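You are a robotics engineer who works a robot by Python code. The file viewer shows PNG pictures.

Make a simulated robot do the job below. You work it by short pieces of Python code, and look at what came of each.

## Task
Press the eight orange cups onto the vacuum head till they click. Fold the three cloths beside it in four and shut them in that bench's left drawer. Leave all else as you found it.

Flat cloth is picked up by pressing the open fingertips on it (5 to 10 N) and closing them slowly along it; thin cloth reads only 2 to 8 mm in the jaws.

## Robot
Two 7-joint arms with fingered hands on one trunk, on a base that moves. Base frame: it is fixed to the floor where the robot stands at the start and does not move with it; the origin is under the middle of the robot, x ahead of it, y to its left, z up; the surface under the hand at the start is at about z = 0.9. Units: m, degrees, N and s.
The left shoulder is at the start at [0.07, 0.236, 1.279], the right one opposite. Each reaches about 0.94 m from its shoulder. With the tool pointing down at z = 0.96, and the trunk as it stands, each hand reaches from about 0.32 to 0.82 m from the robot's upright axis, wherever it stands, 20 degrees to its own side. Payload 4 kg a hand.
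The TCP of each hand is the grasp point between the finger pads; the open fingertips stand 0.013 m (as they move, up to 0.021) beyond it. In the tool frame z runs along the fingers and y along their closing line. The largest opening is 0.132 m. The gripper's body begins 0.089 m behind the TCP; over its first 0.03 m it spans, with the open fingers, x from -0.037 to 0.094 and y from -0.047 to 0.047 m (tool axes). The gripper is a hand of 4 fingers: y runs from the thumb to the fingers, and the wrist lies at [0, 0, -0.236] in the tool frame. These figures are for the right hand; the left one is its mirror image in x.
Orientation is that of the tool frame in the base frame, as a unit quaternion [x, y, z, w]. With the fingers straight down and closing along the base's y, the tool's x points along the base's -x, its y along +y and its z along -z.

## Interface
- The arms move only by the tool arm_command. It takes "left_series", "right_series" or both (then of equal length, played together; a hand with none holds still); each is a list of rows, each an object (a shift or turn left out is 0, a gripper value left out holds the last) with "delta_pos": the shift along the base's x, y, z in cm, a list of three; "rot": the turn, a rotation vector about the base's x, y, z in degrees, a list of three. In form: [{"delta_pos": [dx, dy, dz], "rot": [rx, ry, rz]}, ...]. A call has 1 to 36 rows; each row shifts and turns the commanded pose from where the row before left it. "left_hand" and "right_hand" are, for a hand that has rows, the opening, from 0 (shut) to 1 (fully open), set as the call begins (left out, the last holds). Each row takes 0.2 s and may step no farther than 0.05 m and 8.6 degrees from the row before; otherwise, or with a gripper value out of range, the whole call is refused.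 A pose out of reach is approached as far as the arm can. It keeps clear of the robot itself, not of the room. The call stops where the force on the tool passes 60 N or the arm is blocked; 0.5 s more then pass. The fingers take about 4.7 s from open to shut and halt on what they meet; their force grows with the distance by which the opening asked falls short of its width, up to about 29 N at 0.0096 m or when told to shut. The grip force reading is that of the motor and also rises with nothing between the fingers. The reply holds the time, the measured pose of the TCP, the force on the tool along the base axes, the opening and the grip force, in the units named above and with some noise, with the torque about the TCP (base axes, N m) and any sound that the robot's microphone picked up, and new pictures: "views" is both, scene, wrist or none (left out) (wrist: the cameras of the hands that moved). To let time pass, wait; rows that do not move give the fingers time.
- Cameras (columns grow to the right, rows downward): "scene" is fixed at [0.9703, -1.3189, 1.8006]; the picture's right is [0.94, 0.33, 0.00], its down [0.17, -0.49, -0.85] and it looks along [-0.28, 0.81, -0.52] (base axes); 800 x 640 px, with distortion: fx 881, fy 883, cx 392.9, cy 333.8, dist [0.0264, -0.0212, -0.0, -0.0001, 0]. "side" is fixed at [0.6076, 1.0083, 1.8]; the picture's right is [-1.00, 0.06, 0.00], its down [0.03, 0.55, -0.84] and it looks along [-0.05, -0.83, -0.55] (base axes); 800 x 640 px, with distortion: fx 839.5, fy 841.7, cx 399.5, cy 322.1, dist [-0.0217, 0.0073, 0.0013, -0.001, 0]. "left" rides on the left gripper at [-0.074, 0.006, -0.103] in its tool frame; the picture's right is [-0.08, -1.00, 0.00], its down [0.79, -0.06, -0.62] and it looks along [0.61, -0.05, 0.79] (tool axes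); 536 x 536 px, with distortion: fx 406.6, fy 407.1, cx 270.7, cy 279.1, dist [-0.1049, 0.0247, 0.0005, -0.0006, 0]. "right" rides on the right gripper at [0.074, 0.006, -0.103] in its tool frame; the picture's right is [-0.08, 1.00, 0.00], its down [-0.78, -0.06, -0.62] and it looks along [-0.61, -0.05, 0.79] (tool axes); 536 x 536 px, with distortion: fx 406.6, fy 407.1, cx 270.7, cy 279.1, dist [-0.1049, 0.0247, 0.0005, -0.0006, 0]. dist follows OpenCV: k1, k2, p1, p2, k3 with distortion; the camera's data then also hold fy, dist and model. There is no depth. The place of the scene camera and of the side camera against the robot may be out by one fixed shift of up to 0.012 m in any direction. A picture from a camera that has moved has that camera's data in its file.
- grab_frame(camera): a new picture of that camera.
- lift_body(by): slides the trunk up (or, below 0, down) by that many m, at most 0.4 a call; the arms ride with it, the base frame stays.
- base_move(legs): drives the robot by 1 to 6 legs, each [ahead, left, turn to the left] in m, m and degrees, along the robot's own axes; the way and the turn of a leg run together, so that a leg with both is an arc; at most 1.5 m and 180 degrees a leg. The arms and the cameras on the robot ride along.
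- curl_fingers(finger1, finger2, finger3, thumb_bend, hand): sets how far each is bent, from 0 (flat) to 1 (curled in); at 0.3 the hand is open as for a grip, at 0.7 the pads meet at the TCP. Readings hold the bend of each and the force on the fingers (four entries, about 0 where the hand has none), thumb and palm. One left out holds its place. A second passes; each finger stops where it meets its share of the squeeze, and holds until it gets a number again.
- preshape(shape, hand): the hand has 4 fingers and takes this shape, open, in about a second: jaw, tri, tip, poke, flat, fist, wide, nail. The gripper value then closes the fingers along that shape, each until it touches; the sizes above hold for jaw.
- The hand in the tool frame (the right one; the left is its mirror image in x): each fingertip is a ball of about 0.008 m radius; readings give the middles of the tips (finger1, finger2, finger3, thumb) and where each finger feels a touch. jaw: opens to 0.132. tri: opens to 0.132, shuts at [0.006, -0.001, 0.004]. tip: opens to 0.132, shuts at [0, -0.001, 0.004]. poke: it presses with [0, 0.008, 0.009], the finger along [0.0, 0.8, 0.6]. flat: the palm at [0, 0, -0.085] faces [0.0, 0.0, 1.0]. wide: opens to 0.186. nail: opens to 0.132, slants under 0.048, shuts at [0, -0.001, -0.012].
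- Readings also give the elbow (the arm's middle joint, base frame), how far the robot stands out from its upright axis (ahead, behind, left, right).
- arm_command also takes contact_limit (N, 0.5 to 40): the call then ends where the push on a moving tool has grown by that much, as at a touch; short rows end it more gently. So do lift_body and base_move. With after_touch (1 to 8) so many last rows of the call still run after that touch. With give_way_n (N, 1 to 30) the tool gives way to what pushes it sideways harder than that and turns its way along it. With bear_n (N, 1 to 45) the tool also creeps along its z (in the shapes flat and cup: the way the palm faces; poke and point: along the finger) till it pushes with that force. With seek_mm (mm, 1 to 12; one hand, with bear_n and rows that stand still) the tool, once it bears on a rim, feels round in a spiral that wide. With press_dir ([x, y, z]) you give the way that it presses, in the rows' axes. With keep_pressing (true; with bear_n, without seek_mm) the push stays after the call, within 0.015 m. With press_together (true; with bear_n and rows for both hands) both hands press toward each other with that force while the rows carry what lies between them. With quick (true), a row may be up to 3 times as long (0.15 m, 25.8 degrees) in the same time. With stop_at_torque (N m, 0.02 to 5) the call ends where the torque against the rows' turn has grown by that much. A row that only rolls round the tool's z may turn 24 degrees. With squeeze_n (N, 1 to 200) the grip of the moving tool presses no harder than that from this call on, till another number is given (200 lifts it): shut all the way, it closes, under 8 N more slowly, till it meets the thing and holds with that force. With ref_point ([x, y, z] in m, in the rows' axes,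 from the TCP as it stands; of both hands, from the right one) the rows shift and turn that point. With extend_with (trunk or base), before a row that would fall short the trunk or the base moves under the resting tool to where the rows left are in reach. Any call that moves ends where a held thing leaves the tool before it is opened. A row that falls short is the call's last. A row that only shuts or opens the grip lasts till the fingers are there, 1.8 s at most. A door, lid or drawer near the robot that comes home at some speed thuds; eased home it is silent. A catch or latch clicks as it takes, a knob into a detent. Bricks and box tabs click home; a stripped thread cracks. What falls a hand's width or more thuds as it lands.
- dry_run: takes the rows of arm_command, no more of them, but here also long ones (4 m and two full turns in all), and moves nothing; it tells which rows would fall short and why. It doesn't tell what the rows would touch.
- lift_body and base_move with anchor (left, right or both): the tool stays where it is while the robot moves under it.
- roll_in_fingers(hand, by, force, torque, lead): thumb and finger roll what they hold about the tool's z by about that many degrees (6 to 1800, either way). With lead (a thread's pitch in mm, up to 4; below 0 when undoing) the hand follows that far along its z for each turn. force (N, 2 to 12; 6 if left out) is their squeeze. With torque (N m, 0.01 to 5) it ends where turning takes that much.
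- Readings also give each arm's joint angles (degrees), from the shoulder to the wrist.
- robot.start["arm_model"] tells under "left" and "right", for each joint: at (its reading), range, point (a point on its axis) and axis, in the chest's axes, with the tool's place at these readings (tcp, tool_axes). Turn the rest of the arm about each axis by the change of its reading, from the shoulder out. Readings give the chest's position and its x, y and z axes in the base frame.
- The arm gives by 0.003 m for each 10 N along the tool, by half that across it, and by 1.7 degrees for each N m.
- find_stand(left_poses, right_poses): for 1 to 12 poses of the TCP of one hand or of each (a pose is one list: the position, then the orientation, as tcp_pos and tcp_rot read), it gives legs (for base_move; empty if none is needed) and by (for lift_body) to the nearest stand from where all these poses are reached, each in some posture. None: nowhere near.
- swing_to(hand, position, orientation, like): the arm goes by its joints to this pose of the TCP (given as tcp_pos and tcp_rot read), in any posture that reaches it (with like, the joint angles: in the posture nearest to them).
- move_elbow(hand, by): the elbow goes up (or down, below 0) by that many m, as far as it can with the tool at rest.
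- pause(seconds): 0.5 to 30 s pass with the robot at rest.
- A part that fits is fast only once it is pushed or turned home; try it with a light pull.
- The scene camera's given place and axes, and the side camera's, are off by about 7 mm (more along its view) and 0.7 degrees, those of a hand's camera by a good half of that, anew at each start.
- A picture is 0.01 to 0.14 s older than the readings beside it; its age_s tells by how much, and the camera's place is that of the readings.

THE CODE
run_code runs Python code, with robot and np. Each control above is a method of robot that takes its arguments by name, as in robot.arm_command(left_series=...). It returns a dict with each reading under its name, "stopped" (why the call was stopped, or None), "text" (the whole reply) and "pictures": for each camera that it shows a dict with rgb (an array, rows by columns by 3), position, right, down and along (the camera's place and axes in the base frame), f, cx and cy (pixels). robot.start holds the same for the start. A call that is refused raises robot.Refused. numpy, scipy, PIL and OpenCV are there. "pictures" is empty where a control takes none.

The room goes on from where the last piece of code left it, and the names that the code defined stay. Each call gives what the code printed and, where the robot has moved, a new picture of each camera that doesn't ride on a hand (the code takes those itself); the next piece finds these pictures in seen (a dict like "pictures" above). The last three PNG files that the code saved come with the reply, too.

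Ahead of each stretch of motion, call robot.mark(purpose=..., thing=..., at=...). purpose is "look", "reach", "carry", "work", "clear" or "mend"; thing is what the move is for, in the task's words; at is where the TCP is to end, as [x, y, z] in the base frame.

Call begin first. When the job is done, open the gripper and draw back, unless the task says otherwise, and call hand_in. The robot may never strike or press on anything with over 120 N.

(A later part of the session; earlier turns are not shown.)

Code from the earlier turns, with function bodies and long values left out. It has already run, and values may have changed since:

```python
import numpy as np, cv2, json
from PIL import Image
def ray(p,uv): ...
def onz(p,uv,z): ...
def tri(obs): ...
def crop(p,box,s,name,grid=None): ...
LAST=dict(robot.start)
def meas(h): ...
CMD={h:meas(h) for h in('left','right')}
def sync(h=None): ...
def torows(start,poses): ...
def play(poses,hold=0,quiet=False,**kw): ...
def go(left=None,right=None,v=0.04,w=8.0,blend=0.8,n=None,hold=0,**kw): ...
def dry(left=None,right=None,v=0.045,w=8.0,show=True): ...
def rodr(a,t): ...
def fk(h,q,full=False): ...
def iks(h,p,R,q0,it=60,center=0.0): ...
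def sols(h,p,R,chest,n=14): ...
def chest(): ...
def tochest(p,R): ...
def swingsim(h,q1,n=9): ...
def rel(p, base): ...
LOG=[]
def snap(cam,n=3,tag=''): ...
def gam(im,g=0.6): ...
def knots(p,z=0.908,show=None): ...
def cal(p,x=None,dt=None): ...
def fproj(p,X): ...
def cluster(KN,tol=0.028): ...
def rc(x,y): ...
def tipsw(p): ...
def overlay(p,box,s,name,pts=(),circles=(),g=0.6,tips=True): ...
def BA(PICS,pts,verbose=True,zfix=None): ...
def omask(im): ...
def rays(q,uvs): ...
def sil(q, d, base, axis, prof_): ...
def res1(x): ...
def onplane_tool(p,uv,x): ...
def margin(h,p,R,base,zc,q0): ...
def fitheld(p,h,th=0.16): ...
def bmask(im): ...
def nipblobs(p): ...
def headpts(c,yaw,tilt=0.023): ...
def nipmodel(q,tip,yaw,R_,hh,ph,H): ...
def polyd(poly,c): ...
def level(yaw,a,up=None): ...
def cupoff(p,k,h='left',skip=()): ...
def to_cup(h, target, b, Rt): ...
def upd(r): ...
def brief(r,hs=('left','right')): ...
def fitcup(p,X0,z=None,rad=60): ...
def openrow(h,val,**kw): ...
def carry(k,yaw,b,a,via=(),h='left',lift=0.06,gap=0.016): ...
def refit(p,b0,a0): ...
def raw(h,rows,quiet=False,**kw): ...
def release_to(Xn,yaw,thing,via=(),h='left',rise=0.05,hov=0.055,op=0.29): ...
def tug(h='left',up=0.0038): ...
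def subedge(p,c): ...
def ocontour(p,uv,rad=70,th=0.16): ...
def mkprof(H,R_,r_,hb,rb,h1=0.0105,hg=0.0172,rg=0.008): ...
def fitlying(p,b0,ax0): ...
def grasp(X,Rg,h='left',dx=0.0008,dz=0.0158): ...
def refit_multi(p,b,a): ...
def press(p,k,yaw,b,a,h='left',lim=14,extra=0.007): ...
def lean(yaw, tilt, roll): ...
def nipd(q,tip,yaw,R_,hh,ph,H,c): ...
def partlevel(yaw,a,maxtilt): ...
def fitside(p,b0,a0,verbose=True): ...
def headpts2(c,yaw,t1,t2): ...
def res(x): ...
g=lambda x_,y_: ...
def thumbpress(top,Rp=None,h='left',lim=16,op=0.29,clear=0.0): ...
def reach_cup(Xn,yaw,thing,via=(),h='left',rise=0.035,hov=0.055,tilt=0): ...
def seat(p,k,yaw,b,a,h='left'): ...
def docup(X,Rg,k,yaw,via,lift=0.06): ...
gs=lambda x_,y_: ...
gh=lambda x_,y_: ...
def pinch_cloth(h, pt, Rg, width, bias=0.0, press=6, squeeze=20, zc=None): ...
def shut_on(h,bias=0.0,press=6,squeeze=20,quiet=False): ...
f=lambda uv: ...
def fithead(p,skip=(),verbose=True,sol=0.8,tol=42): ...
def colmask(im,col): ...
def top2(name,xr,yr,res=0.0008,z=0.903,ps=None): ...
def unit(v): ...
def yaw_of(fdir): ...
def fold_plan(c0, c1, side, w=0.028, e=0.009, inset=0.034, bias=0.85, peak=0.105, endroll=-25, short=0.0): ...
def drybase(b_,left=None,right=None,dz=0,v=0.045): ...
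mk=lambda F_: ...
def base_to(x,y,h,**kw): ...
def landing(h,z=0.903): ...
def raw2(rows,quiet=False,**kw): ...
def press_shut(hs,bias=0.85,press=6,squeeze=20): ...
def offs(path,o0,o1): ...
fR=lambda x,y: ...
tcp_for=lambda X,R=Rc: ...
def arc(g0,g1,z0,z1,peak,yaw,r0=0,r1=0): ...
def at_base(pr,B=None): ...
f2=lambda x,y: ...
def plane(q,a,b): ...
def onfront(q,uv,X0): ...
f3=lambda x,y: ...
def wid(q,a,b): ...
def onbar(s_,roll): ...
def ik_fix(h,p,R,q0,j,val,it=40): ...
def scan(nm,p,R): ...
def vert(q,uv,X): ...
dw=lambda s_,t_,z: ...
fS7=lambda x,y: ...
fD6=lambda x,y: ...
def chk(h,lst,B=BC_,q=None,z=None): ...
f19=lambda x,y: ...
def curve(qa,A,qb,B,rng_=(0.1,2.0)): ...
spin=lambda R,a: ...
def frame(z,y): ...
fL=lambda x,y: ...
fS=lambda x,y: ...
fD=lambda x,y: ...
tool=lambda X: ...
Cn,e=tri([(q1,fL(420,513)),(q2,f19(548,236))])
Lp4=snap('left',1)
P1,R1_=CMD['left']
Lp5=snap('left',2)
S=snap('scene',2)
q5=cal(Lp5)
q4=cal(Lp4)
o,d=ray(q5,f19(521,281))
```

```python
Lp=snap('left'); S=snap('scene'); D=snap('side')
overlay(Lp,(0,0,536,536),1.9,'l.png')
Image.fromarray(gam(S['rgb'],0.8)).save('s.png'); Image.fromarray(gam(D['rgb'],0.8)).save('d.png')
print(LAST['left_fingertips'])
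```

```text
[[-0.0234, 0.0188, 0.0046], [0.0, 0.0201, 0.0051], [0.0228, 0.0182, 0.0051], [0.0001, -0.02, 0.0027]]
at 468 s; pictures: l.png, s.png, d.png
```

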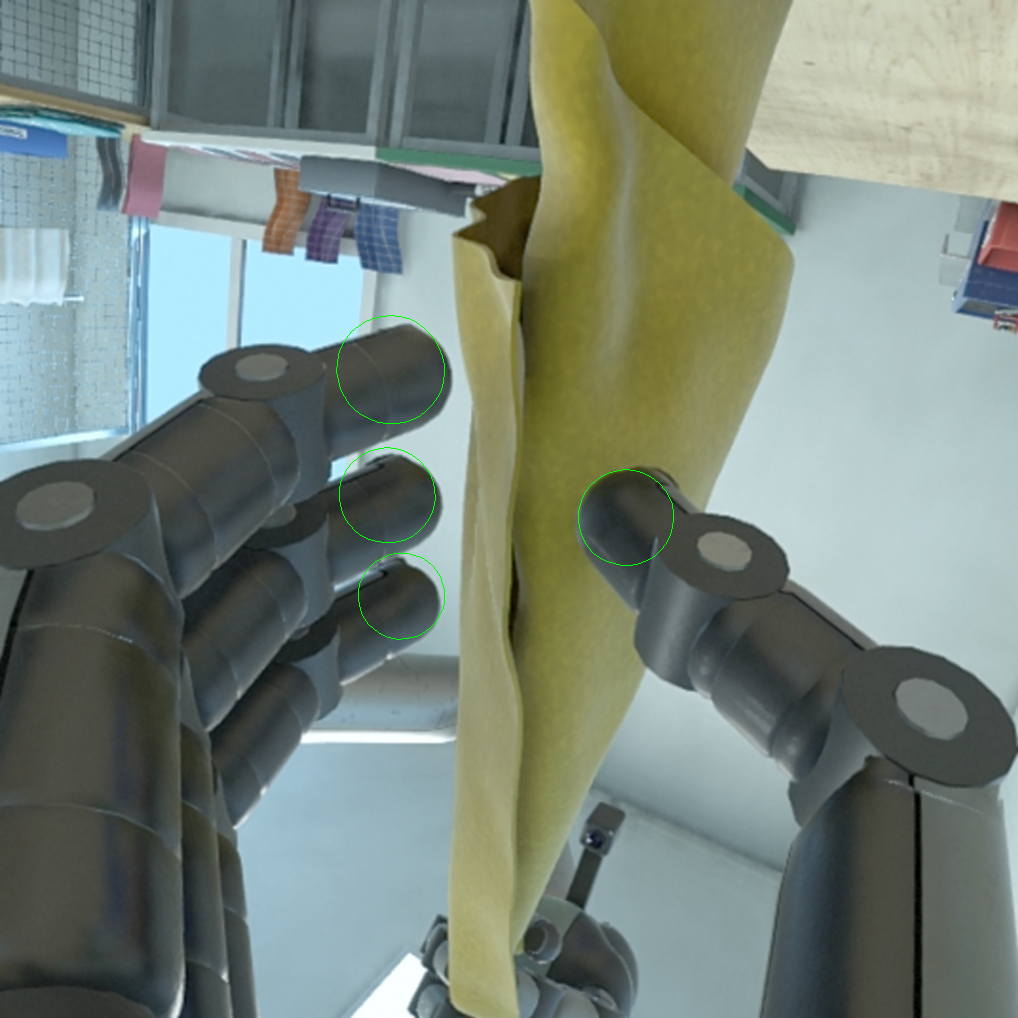

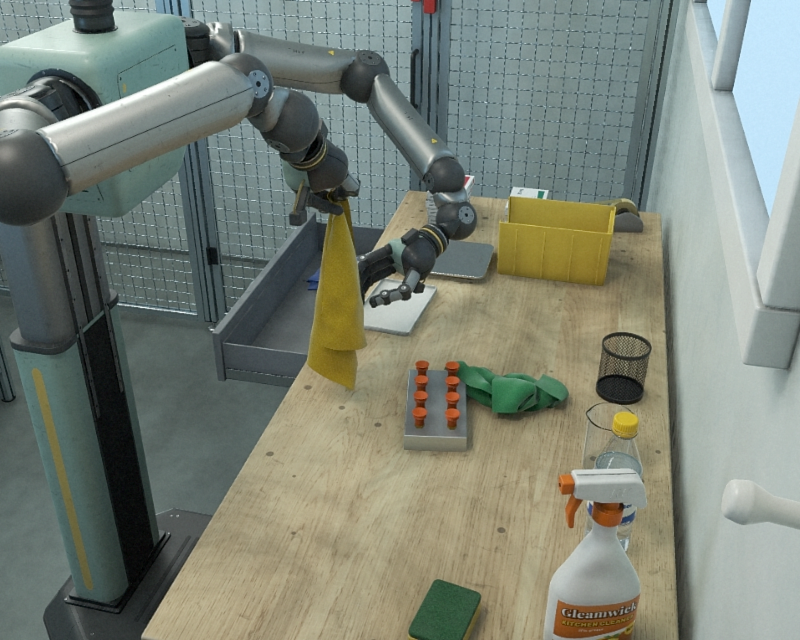

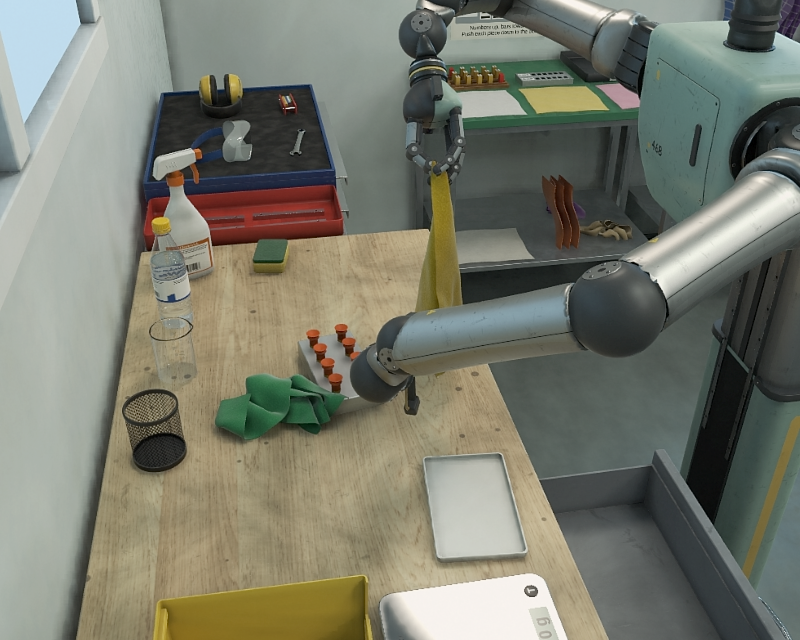

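```python
P0,R0=CMD['left']; P0=P0.copy()
tw=lambda x,y,z:P0+R0.apply([x,y,z])
robot.mark(purpose='reach',thing='yellow cloth',at=list(tw(0,0.014,0.042)))
r=go(left=[(tw(0,0.008,0.015),R0),(tw(0,0.008,0.036),R0),(tw(0,0.013,0.040),R0)],v=0.015)
Lp=snap('left'); overlay(Lp,(0,0,536,536),1.9,'l.png')
S=snap('scene'); crop(gam(S['rgb'],0.8),(270,170,470,410),4,'s.png')
```

```text
left pos [ 0.4513 -0.0976  1.0422] err mm [0.6 0.1 0.2] dR 0.1 F [-0.9, -0.7, -0.3] w 0.0225 g 0.0 ff [0.0, 0.0, 0.0, 0.0, 0.0, 0.1] q [78, 32, -109, 81, -27, 60, -47]
  t 469.6 stopped None
at 471 s; pictures: scene, side, l.png, s.png
```

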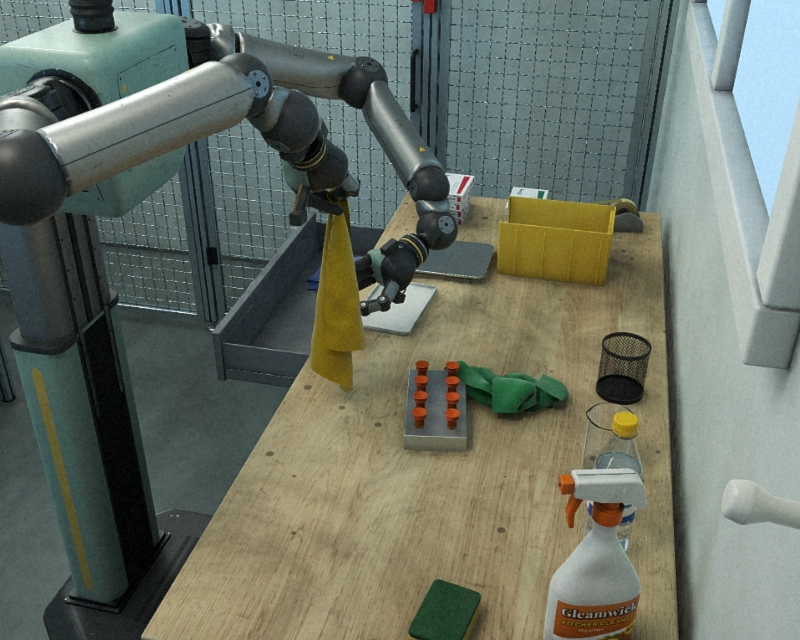

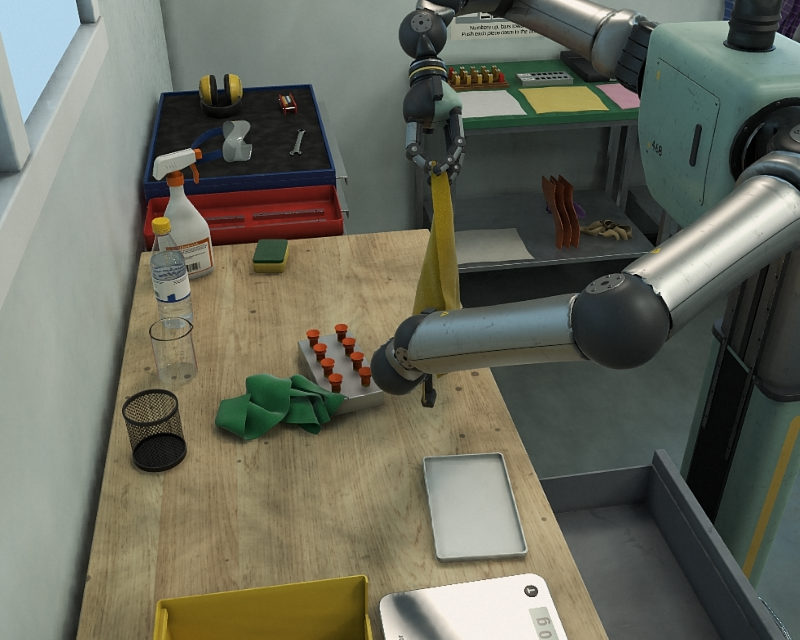

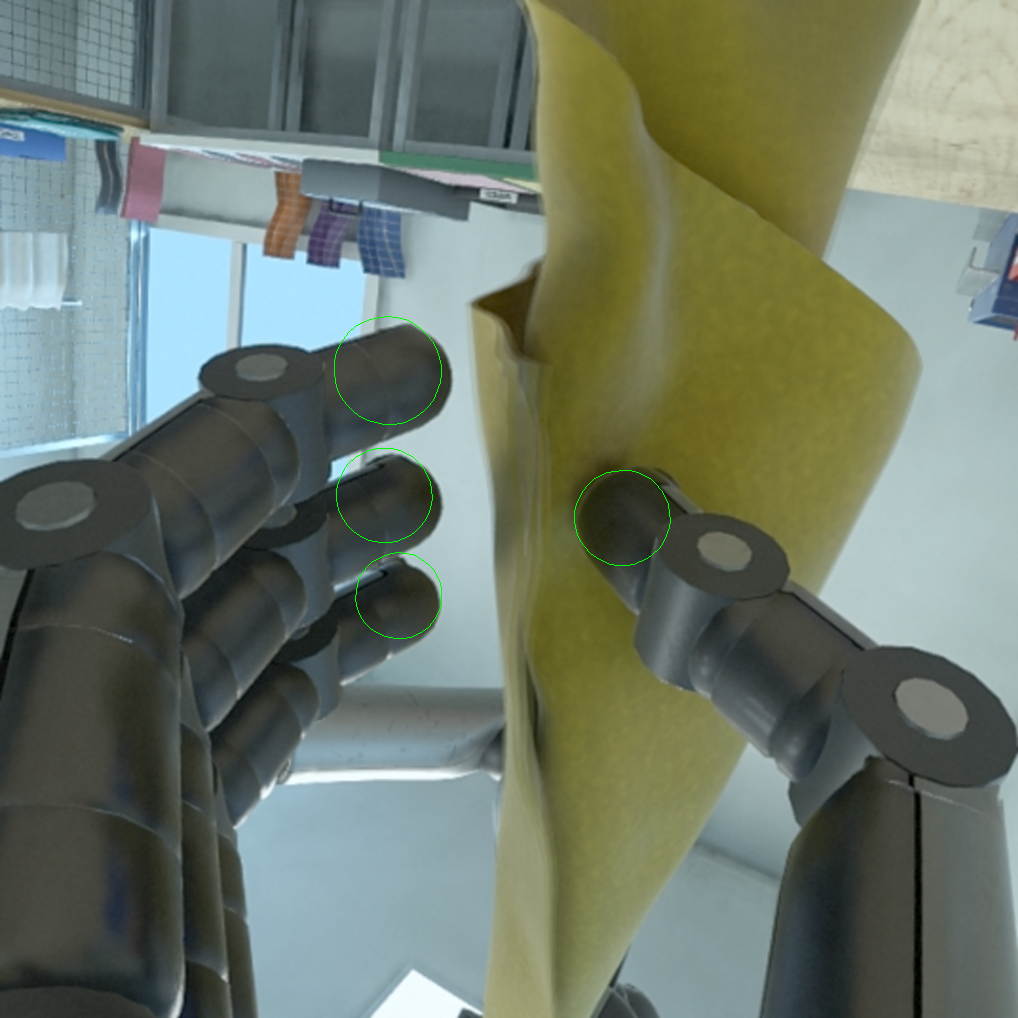

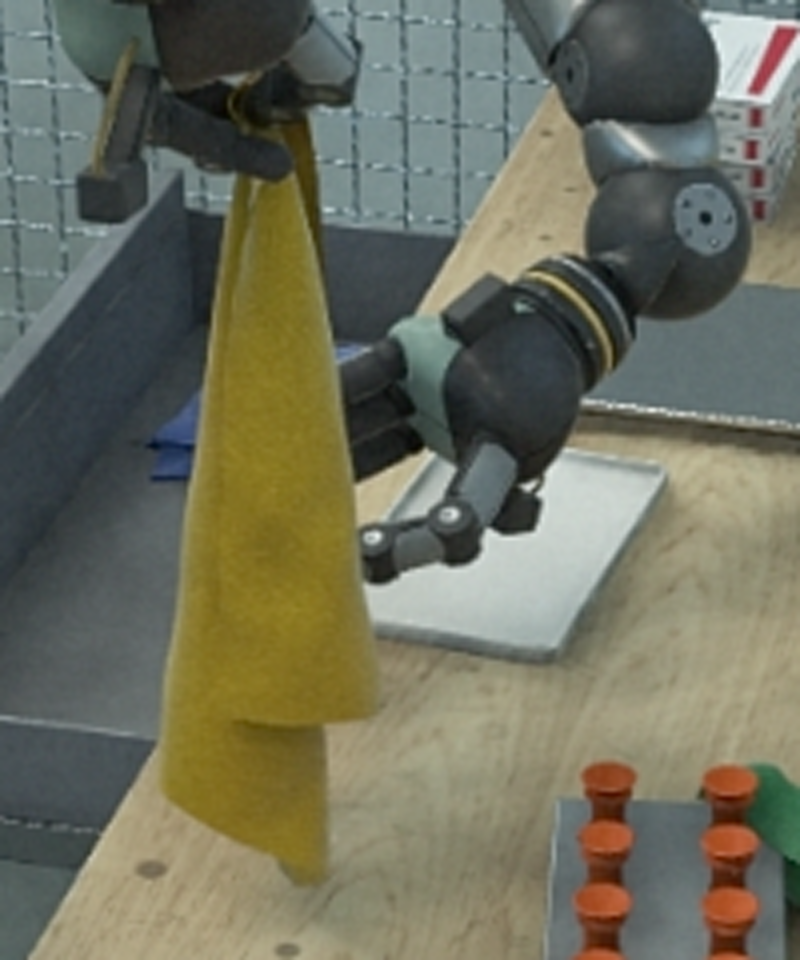

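```python
Lprev=[p for p in LOG if p['cam']=='left'][-2]; Lnow=[p for p in LOG if p['cam']=='left'][-1]
Aprev=P0+R0.apply([-0.027,-0.001,0.035])
print(fproj(cal(Lprev),Aprev)*1.9, Aprev)
P_,R_=meas('left')
o,d=ray(cal(Lprev),np.array([520,280])/1.9); t=(Aprev-o)@d; Ap=o+t*d; print(Ap,t)
for uv in [(545,365),(535,360),(550,368)]:
    X=onz(cal(Lnow),np.array(uv)/1.9,Ap[2]); print(tool(X).round(4))
a=crop(gam(Lprev['rgb'],0.6),(210,70,370,350),4,'a.png',grid=20); b=crop(gam(Lnow['rgb'],0.6),(210,70,370,350),4,'b.png',grid=20)
Image.fromarray(np.hstack([a,b])).save('ab.png')
import os; os.remove('a.png'); os.remove('b.png')
```

```text
[[524.44693158 283.67936412]] [ 0.4680315  -0.09027243  1.01721075]
[ 0.46720169 -0.08994972  1.01669815] 0.14458806466155166
[-0.023  -0.0052  0.0104]
[-0.0218 -0.0038  0.0147]
[-0.0239 -0.0058  0.0078]
at 471 s; pictures: ab.png
```

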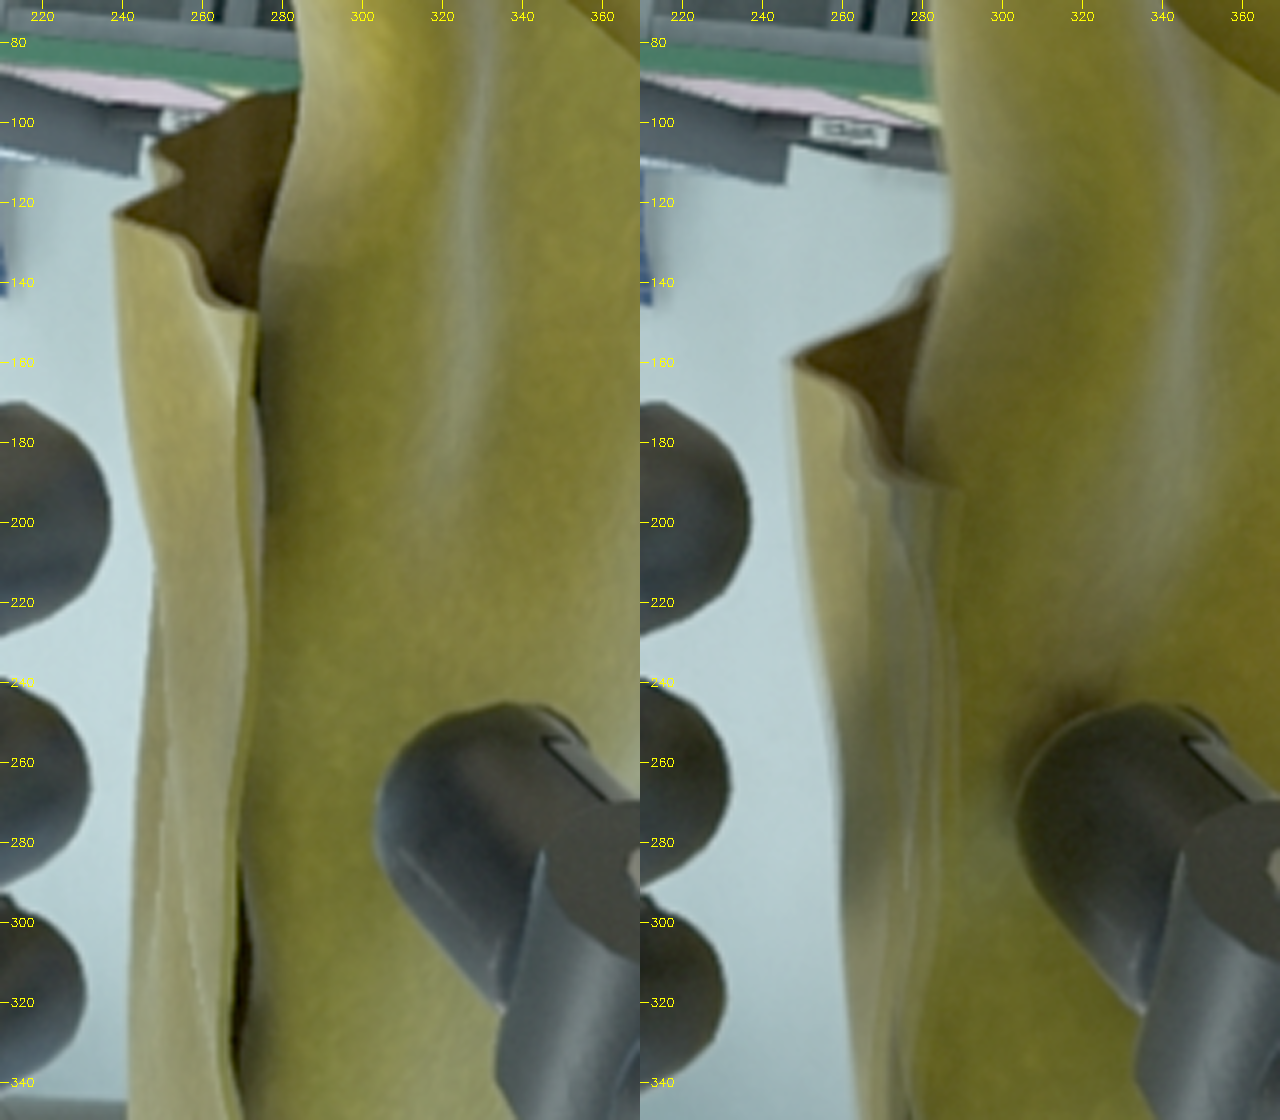

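```python
Lnow=snap('left',5)
a=crop(gam(Lnow['rgb'],0.6),(200,60,400,400),3.5,'a.png',grid=20)
D=snap('side'); crop(gam(D['rgb'],0.7),(370,120,510,340),5,'d.png',grid=20)
```

```text
at 471 s; pictures: a.png, d.png
```

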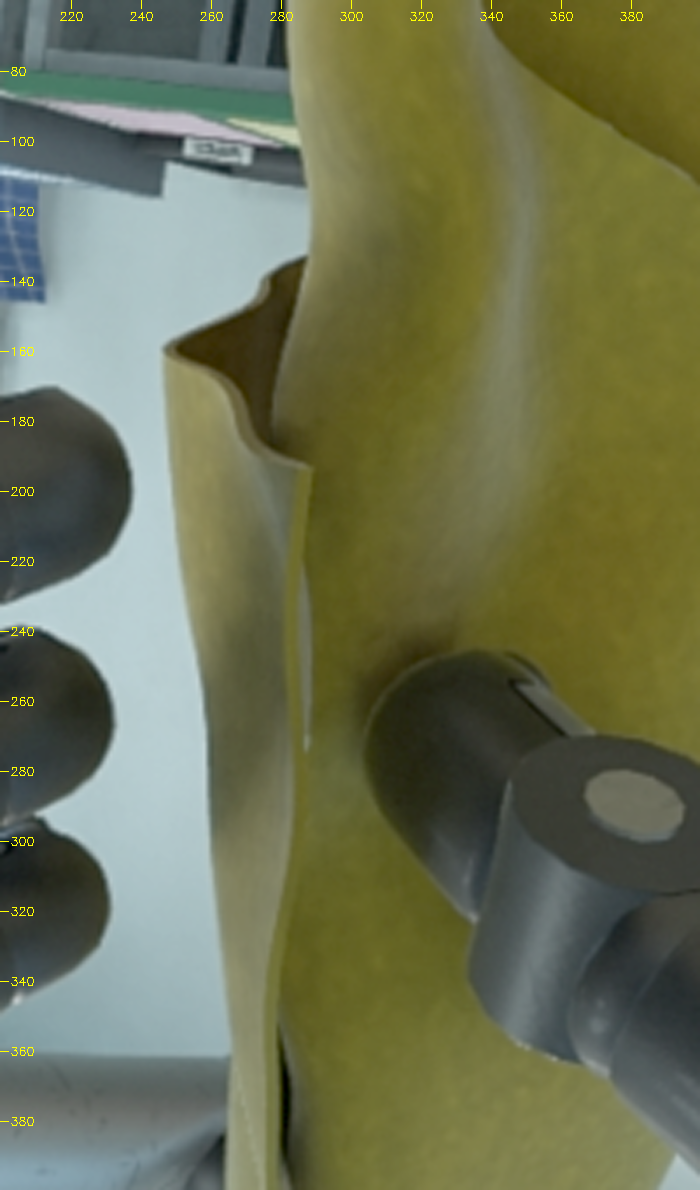

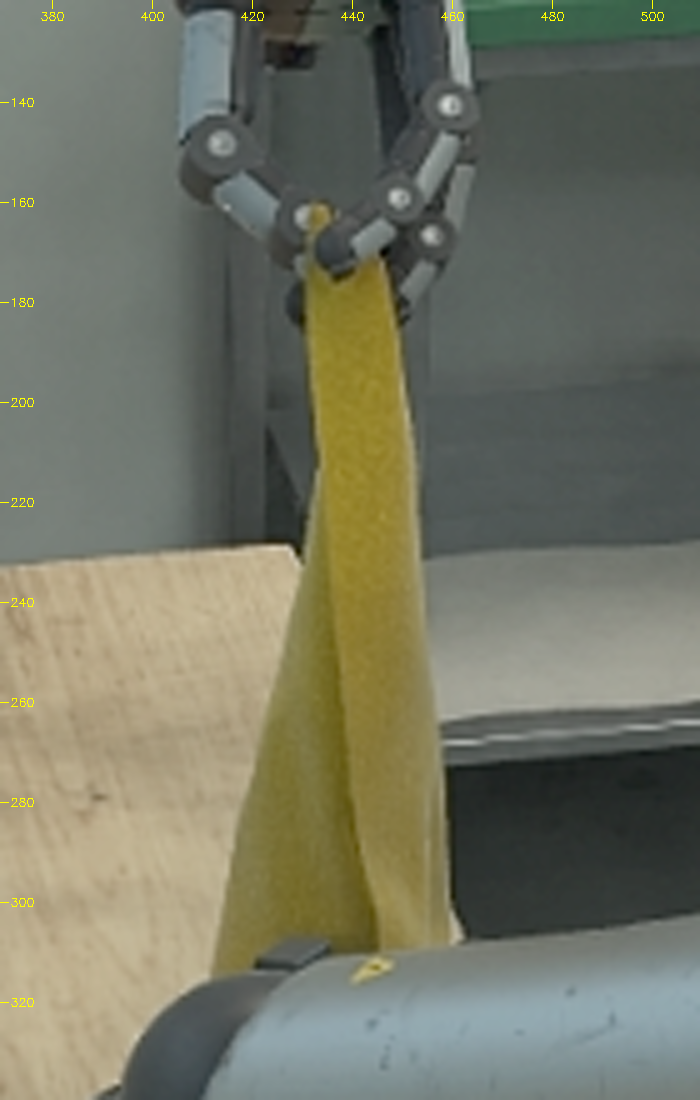

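```python
Rp=snap('right'); overlay(Rp,(0,0,536,536),1.9,'r.png')
print(LAST['right_fingertips']); print({k:v for k,v in LAST.items() if k.startswith('right') and k not in('right_joints',)})
```

```text
[[0.0224, -0.0102, -0.0005], [0.0002, 0.0082, 0.0094], [-0.0233, -0.0086, -0.0006], [-0.0007, -0.0031, 0.0015]]
{'right_tcp_pos': [0.4653, -0.1711, 1.2736], 'right_tcp_rot': [0.687, -0.619, -0.282, -0.257], 'right_ft_force': [-0.1, -0.1, -0.1], 'right_moment': [0.0, -0.02, -0.02], 'right_width': 0.0, 'right_grip_force': 19.9, 'right_shape': 'jaw', 'right_bend': [0.78, 0.68, 0.77, 0.72], 'right_finger forces': [0.1, 0.0, 0.1, 0.0, 0.0, 0.0], 'right_fingertips': [[0.0224, -0.0102, -0.0005], [0.0002, 0.0082, 0.0094], [-0.0233, -0.0086, -0.0006], [-0.0007, -0.0031, 0.0015]], 'right_joint angles': [108.3, 60.6, -91.5, 120.2, -52.6, 32.6, -12.6], 'right_elbow': [0.2998, -0.622, 1.45], 'right_mean force': [0.09, 0.11, -0.35], 'right_touch': [[0.0281, 0.0203, 0.0138], [0.004, 0.028, 0.0128], None, None]}
at 471 s; pictures: r.png
```

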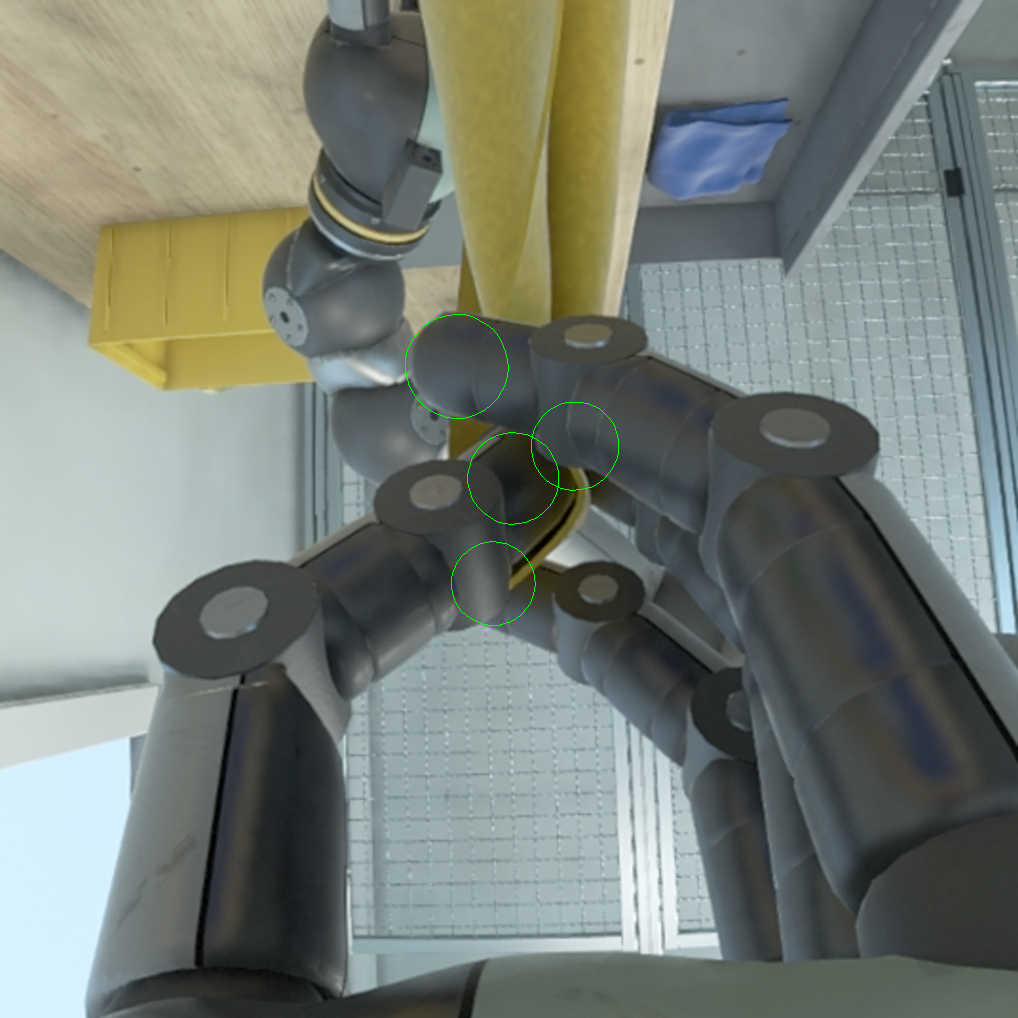

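```python
robot.mark(purpose='work',thing='yellow cloth',at=list(CMD['right'][0]))
r=upd(robot.curl_fingers(hand='right',finger1=0.6,finger3=0.6))
print(LAST['right_fingertips'],LAST['right_bend'],LAST['right_grip_force'])
import time; time.sleep(1.0)
Lp=snap('left'); overlay(Lp,(0,0,536,536),1.9,'l.png')
D=snap('side'); crop(gam(D['rgb'],0.7),(370,120,510,340),5,'d.png',grid=20)
S=snap('scene'); crop(gam(S['rgb'],0.8),(270,170,470,410),4,'s.png')
```

```text
[[0.0233, 0.0242, 0.0057], [0.0002, 0.0082, 0.0094], [-0.0225, 0.0242, 0.005], [-0.0007, -0.0031, 0.0015]] [0.6, 0.68, 0.61, 0.72] 0.1
at 473 s; pictures: scene, side, l.png, d.png, s.png
```

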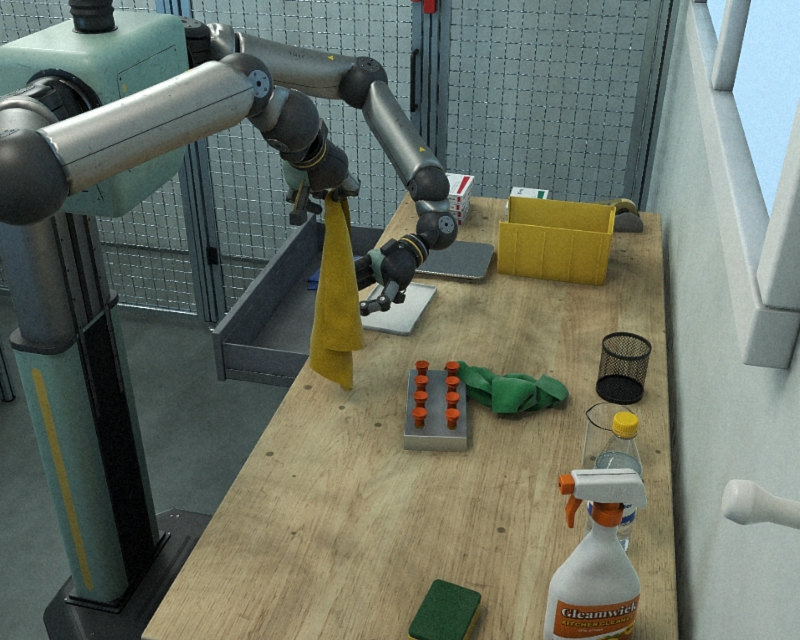

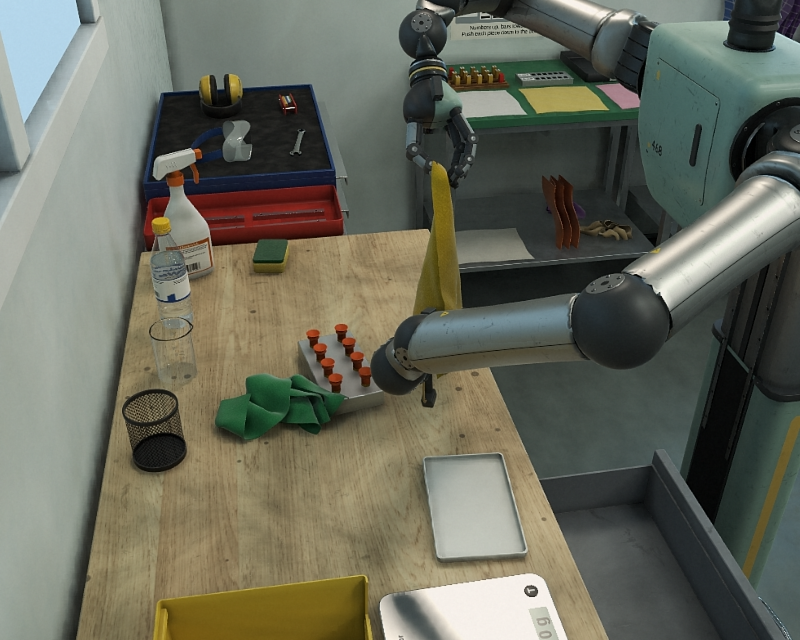

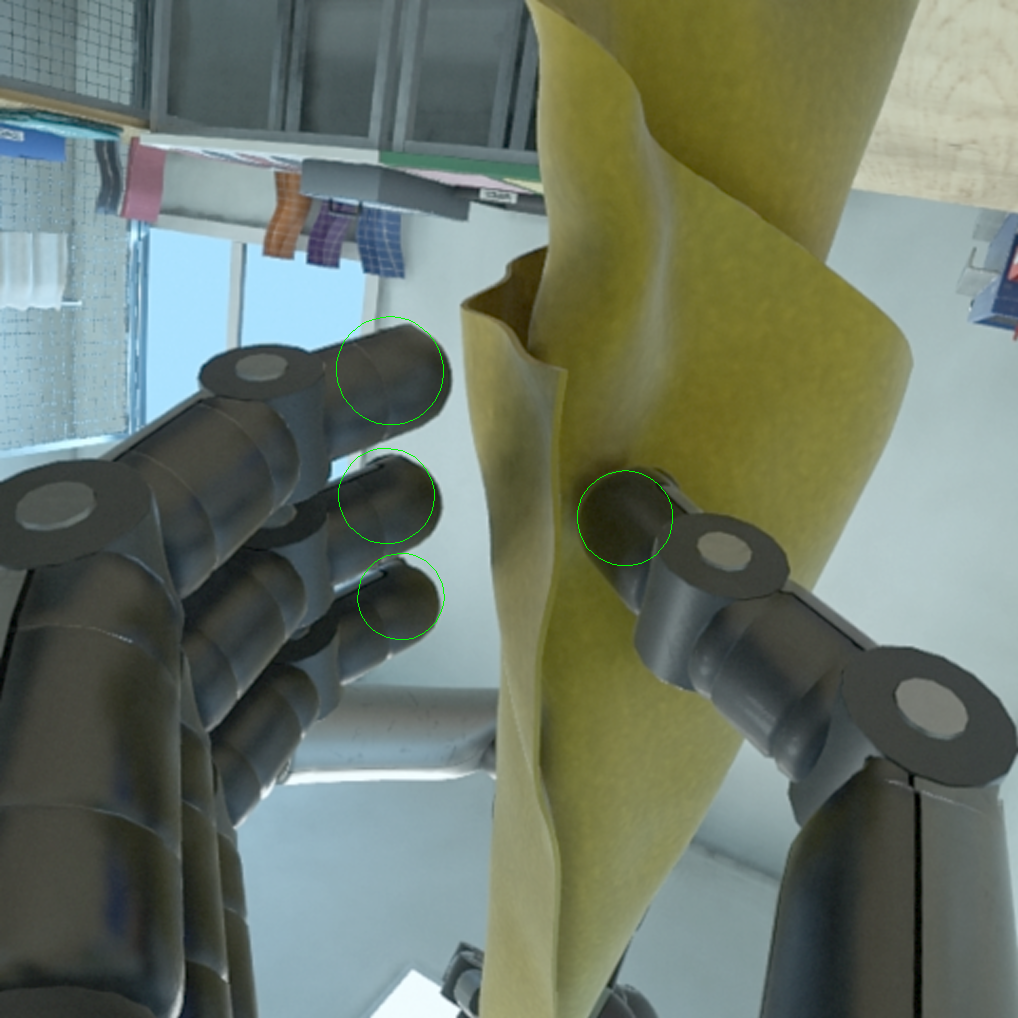

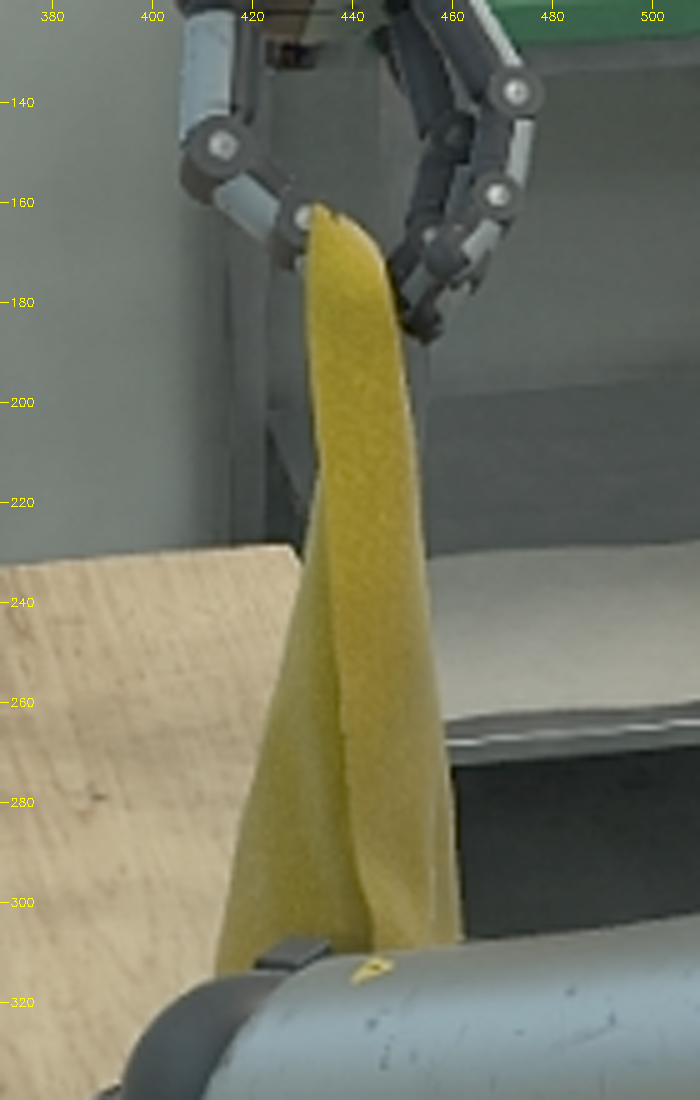

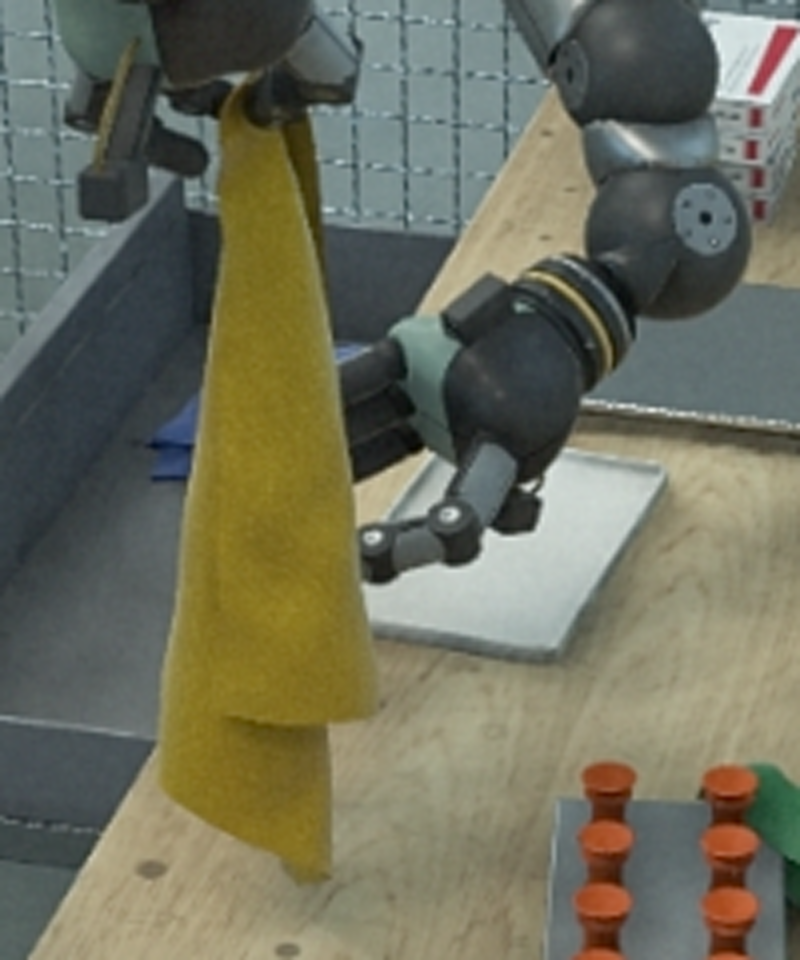

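```python
P1,R1=CMD['left']; P1=P1.copy()
dh=unit(R1.apply([0,0,1])*[1,1,0]); dy=unit(R1.apply([0,1,0])*[1,1,0])
tgt=P1+0.028*dh-0.003*dy+[0,0,-0.002]
robot.mark(purpose='reach',thing='yellow cloth',at=list(tgt))
r=go(left=[(tgt,R1)],v=0.007)
time.sleep(1.0)
Lp=snap('left'); overlay(Lp,(0,0,536,536),1.9,'l.png')
S=snap('scene'); crop(gam(S['rgb'],0.8),(270,170,470,410),4,'s.png')
```

```text
left pos [ 0.442  -0.1239  1.0409] err mm [ 0.6 -0.1 -0.5] dR 0.1 F [-0.9, -0.6, -0.4] w 0.0225 g 0.1 ff [0.0, 0.0, 0.1, 0.1, 0.0, 0.0] q [76, 30, -108, 82, -27, 56, -46]
  t 474.7 stopped None
at 475 s; pictures: scene, side, l.png, s.png
```

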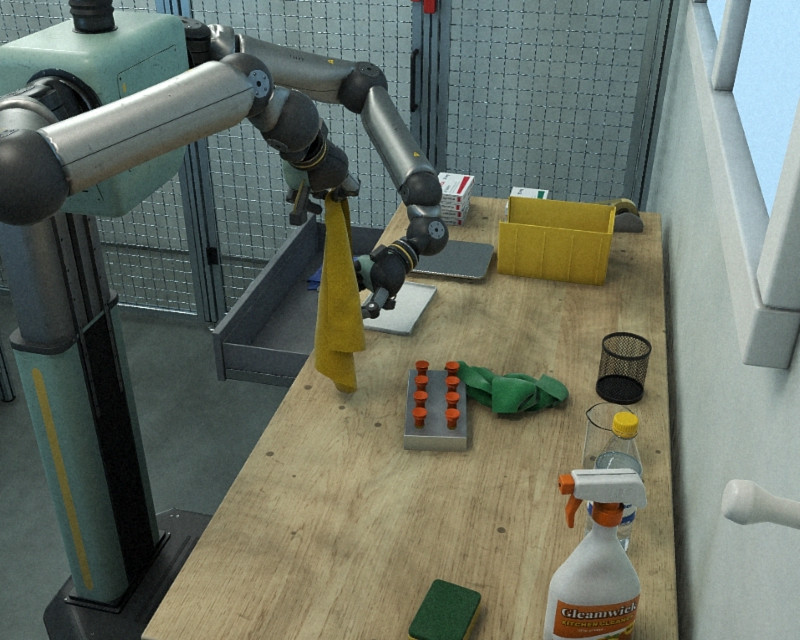

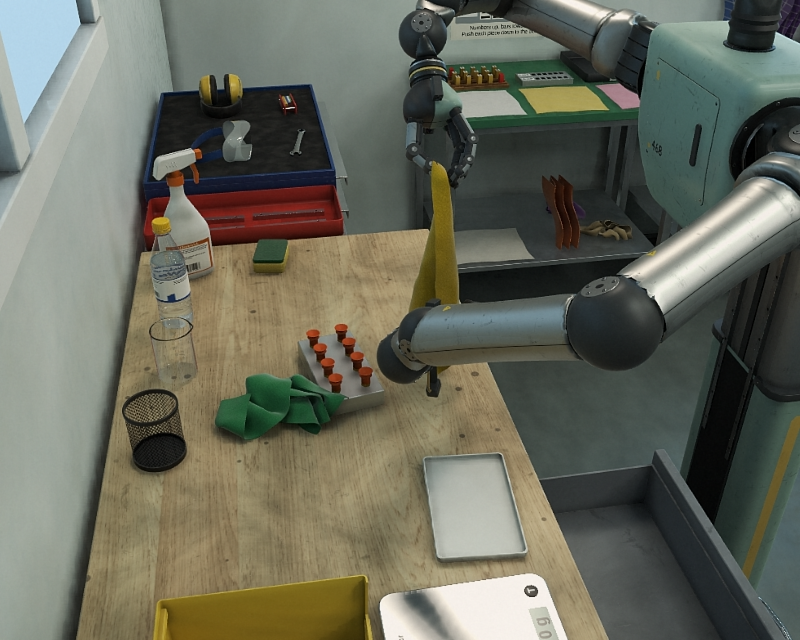

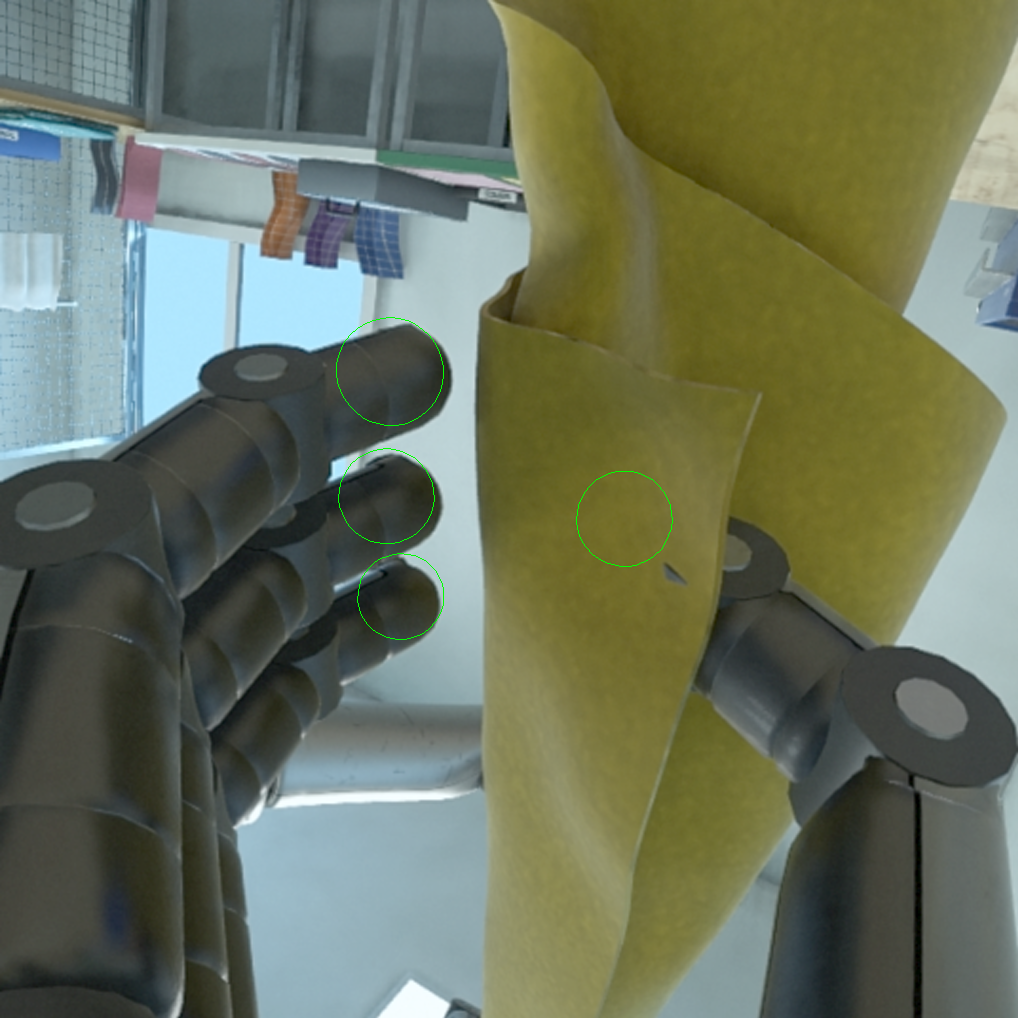

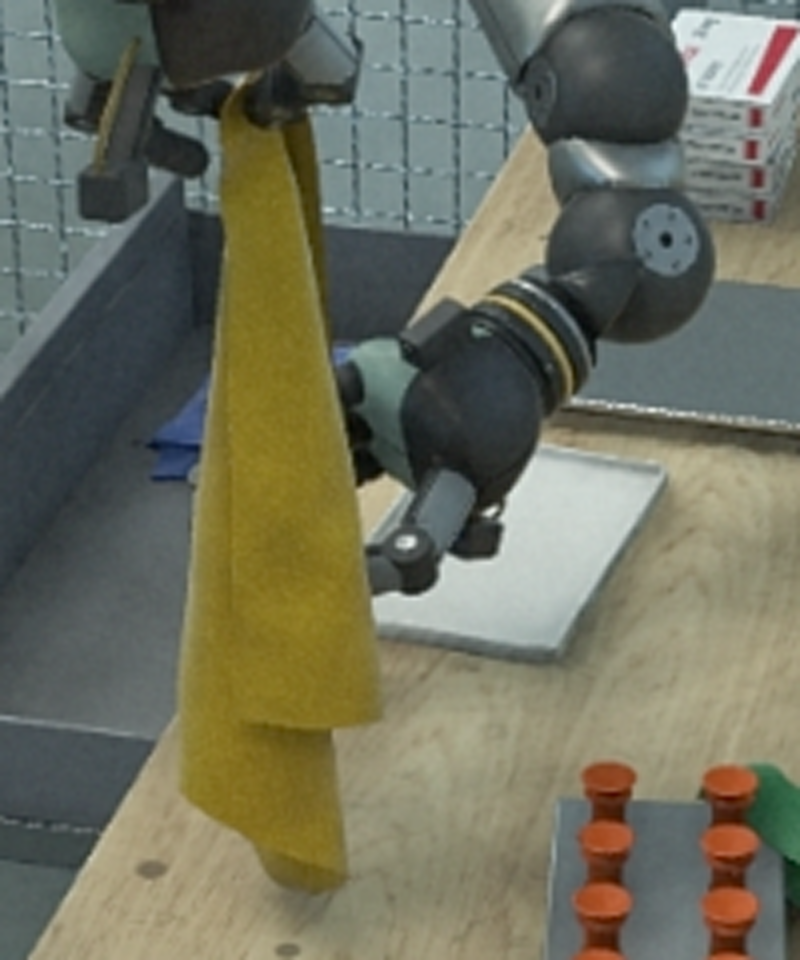

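```python
P2,R2=CMD['left']; P2=P2.copy()
tgt=P2-0.012*dh+0.016*dy+[0,0,0.001]
r=go(left=[(P2+0.008*dy-0.002*dh,R2),(tgt,R2)],v=0.007)
time.sleep(0.8)
Lp=snap('left'); overlay(Lp,(0,0,536,536),1.9,'l.png')
```

```text
left pos [ 0.4327 -0.1067  1.0415] err mm [ 0.4 -0.  -0.1] dR 0.1 F [-0.5, -1.0, -0.2] w 0.0225 g 0.1 ff [0.0, 0.1, 0.1, 0.0, 0.0, 0.0] q [77, 33, -108, 85, -27, 56, -47]
  t 476.4 stopped None
at 477 s; pictures: scene, side, l.png
```

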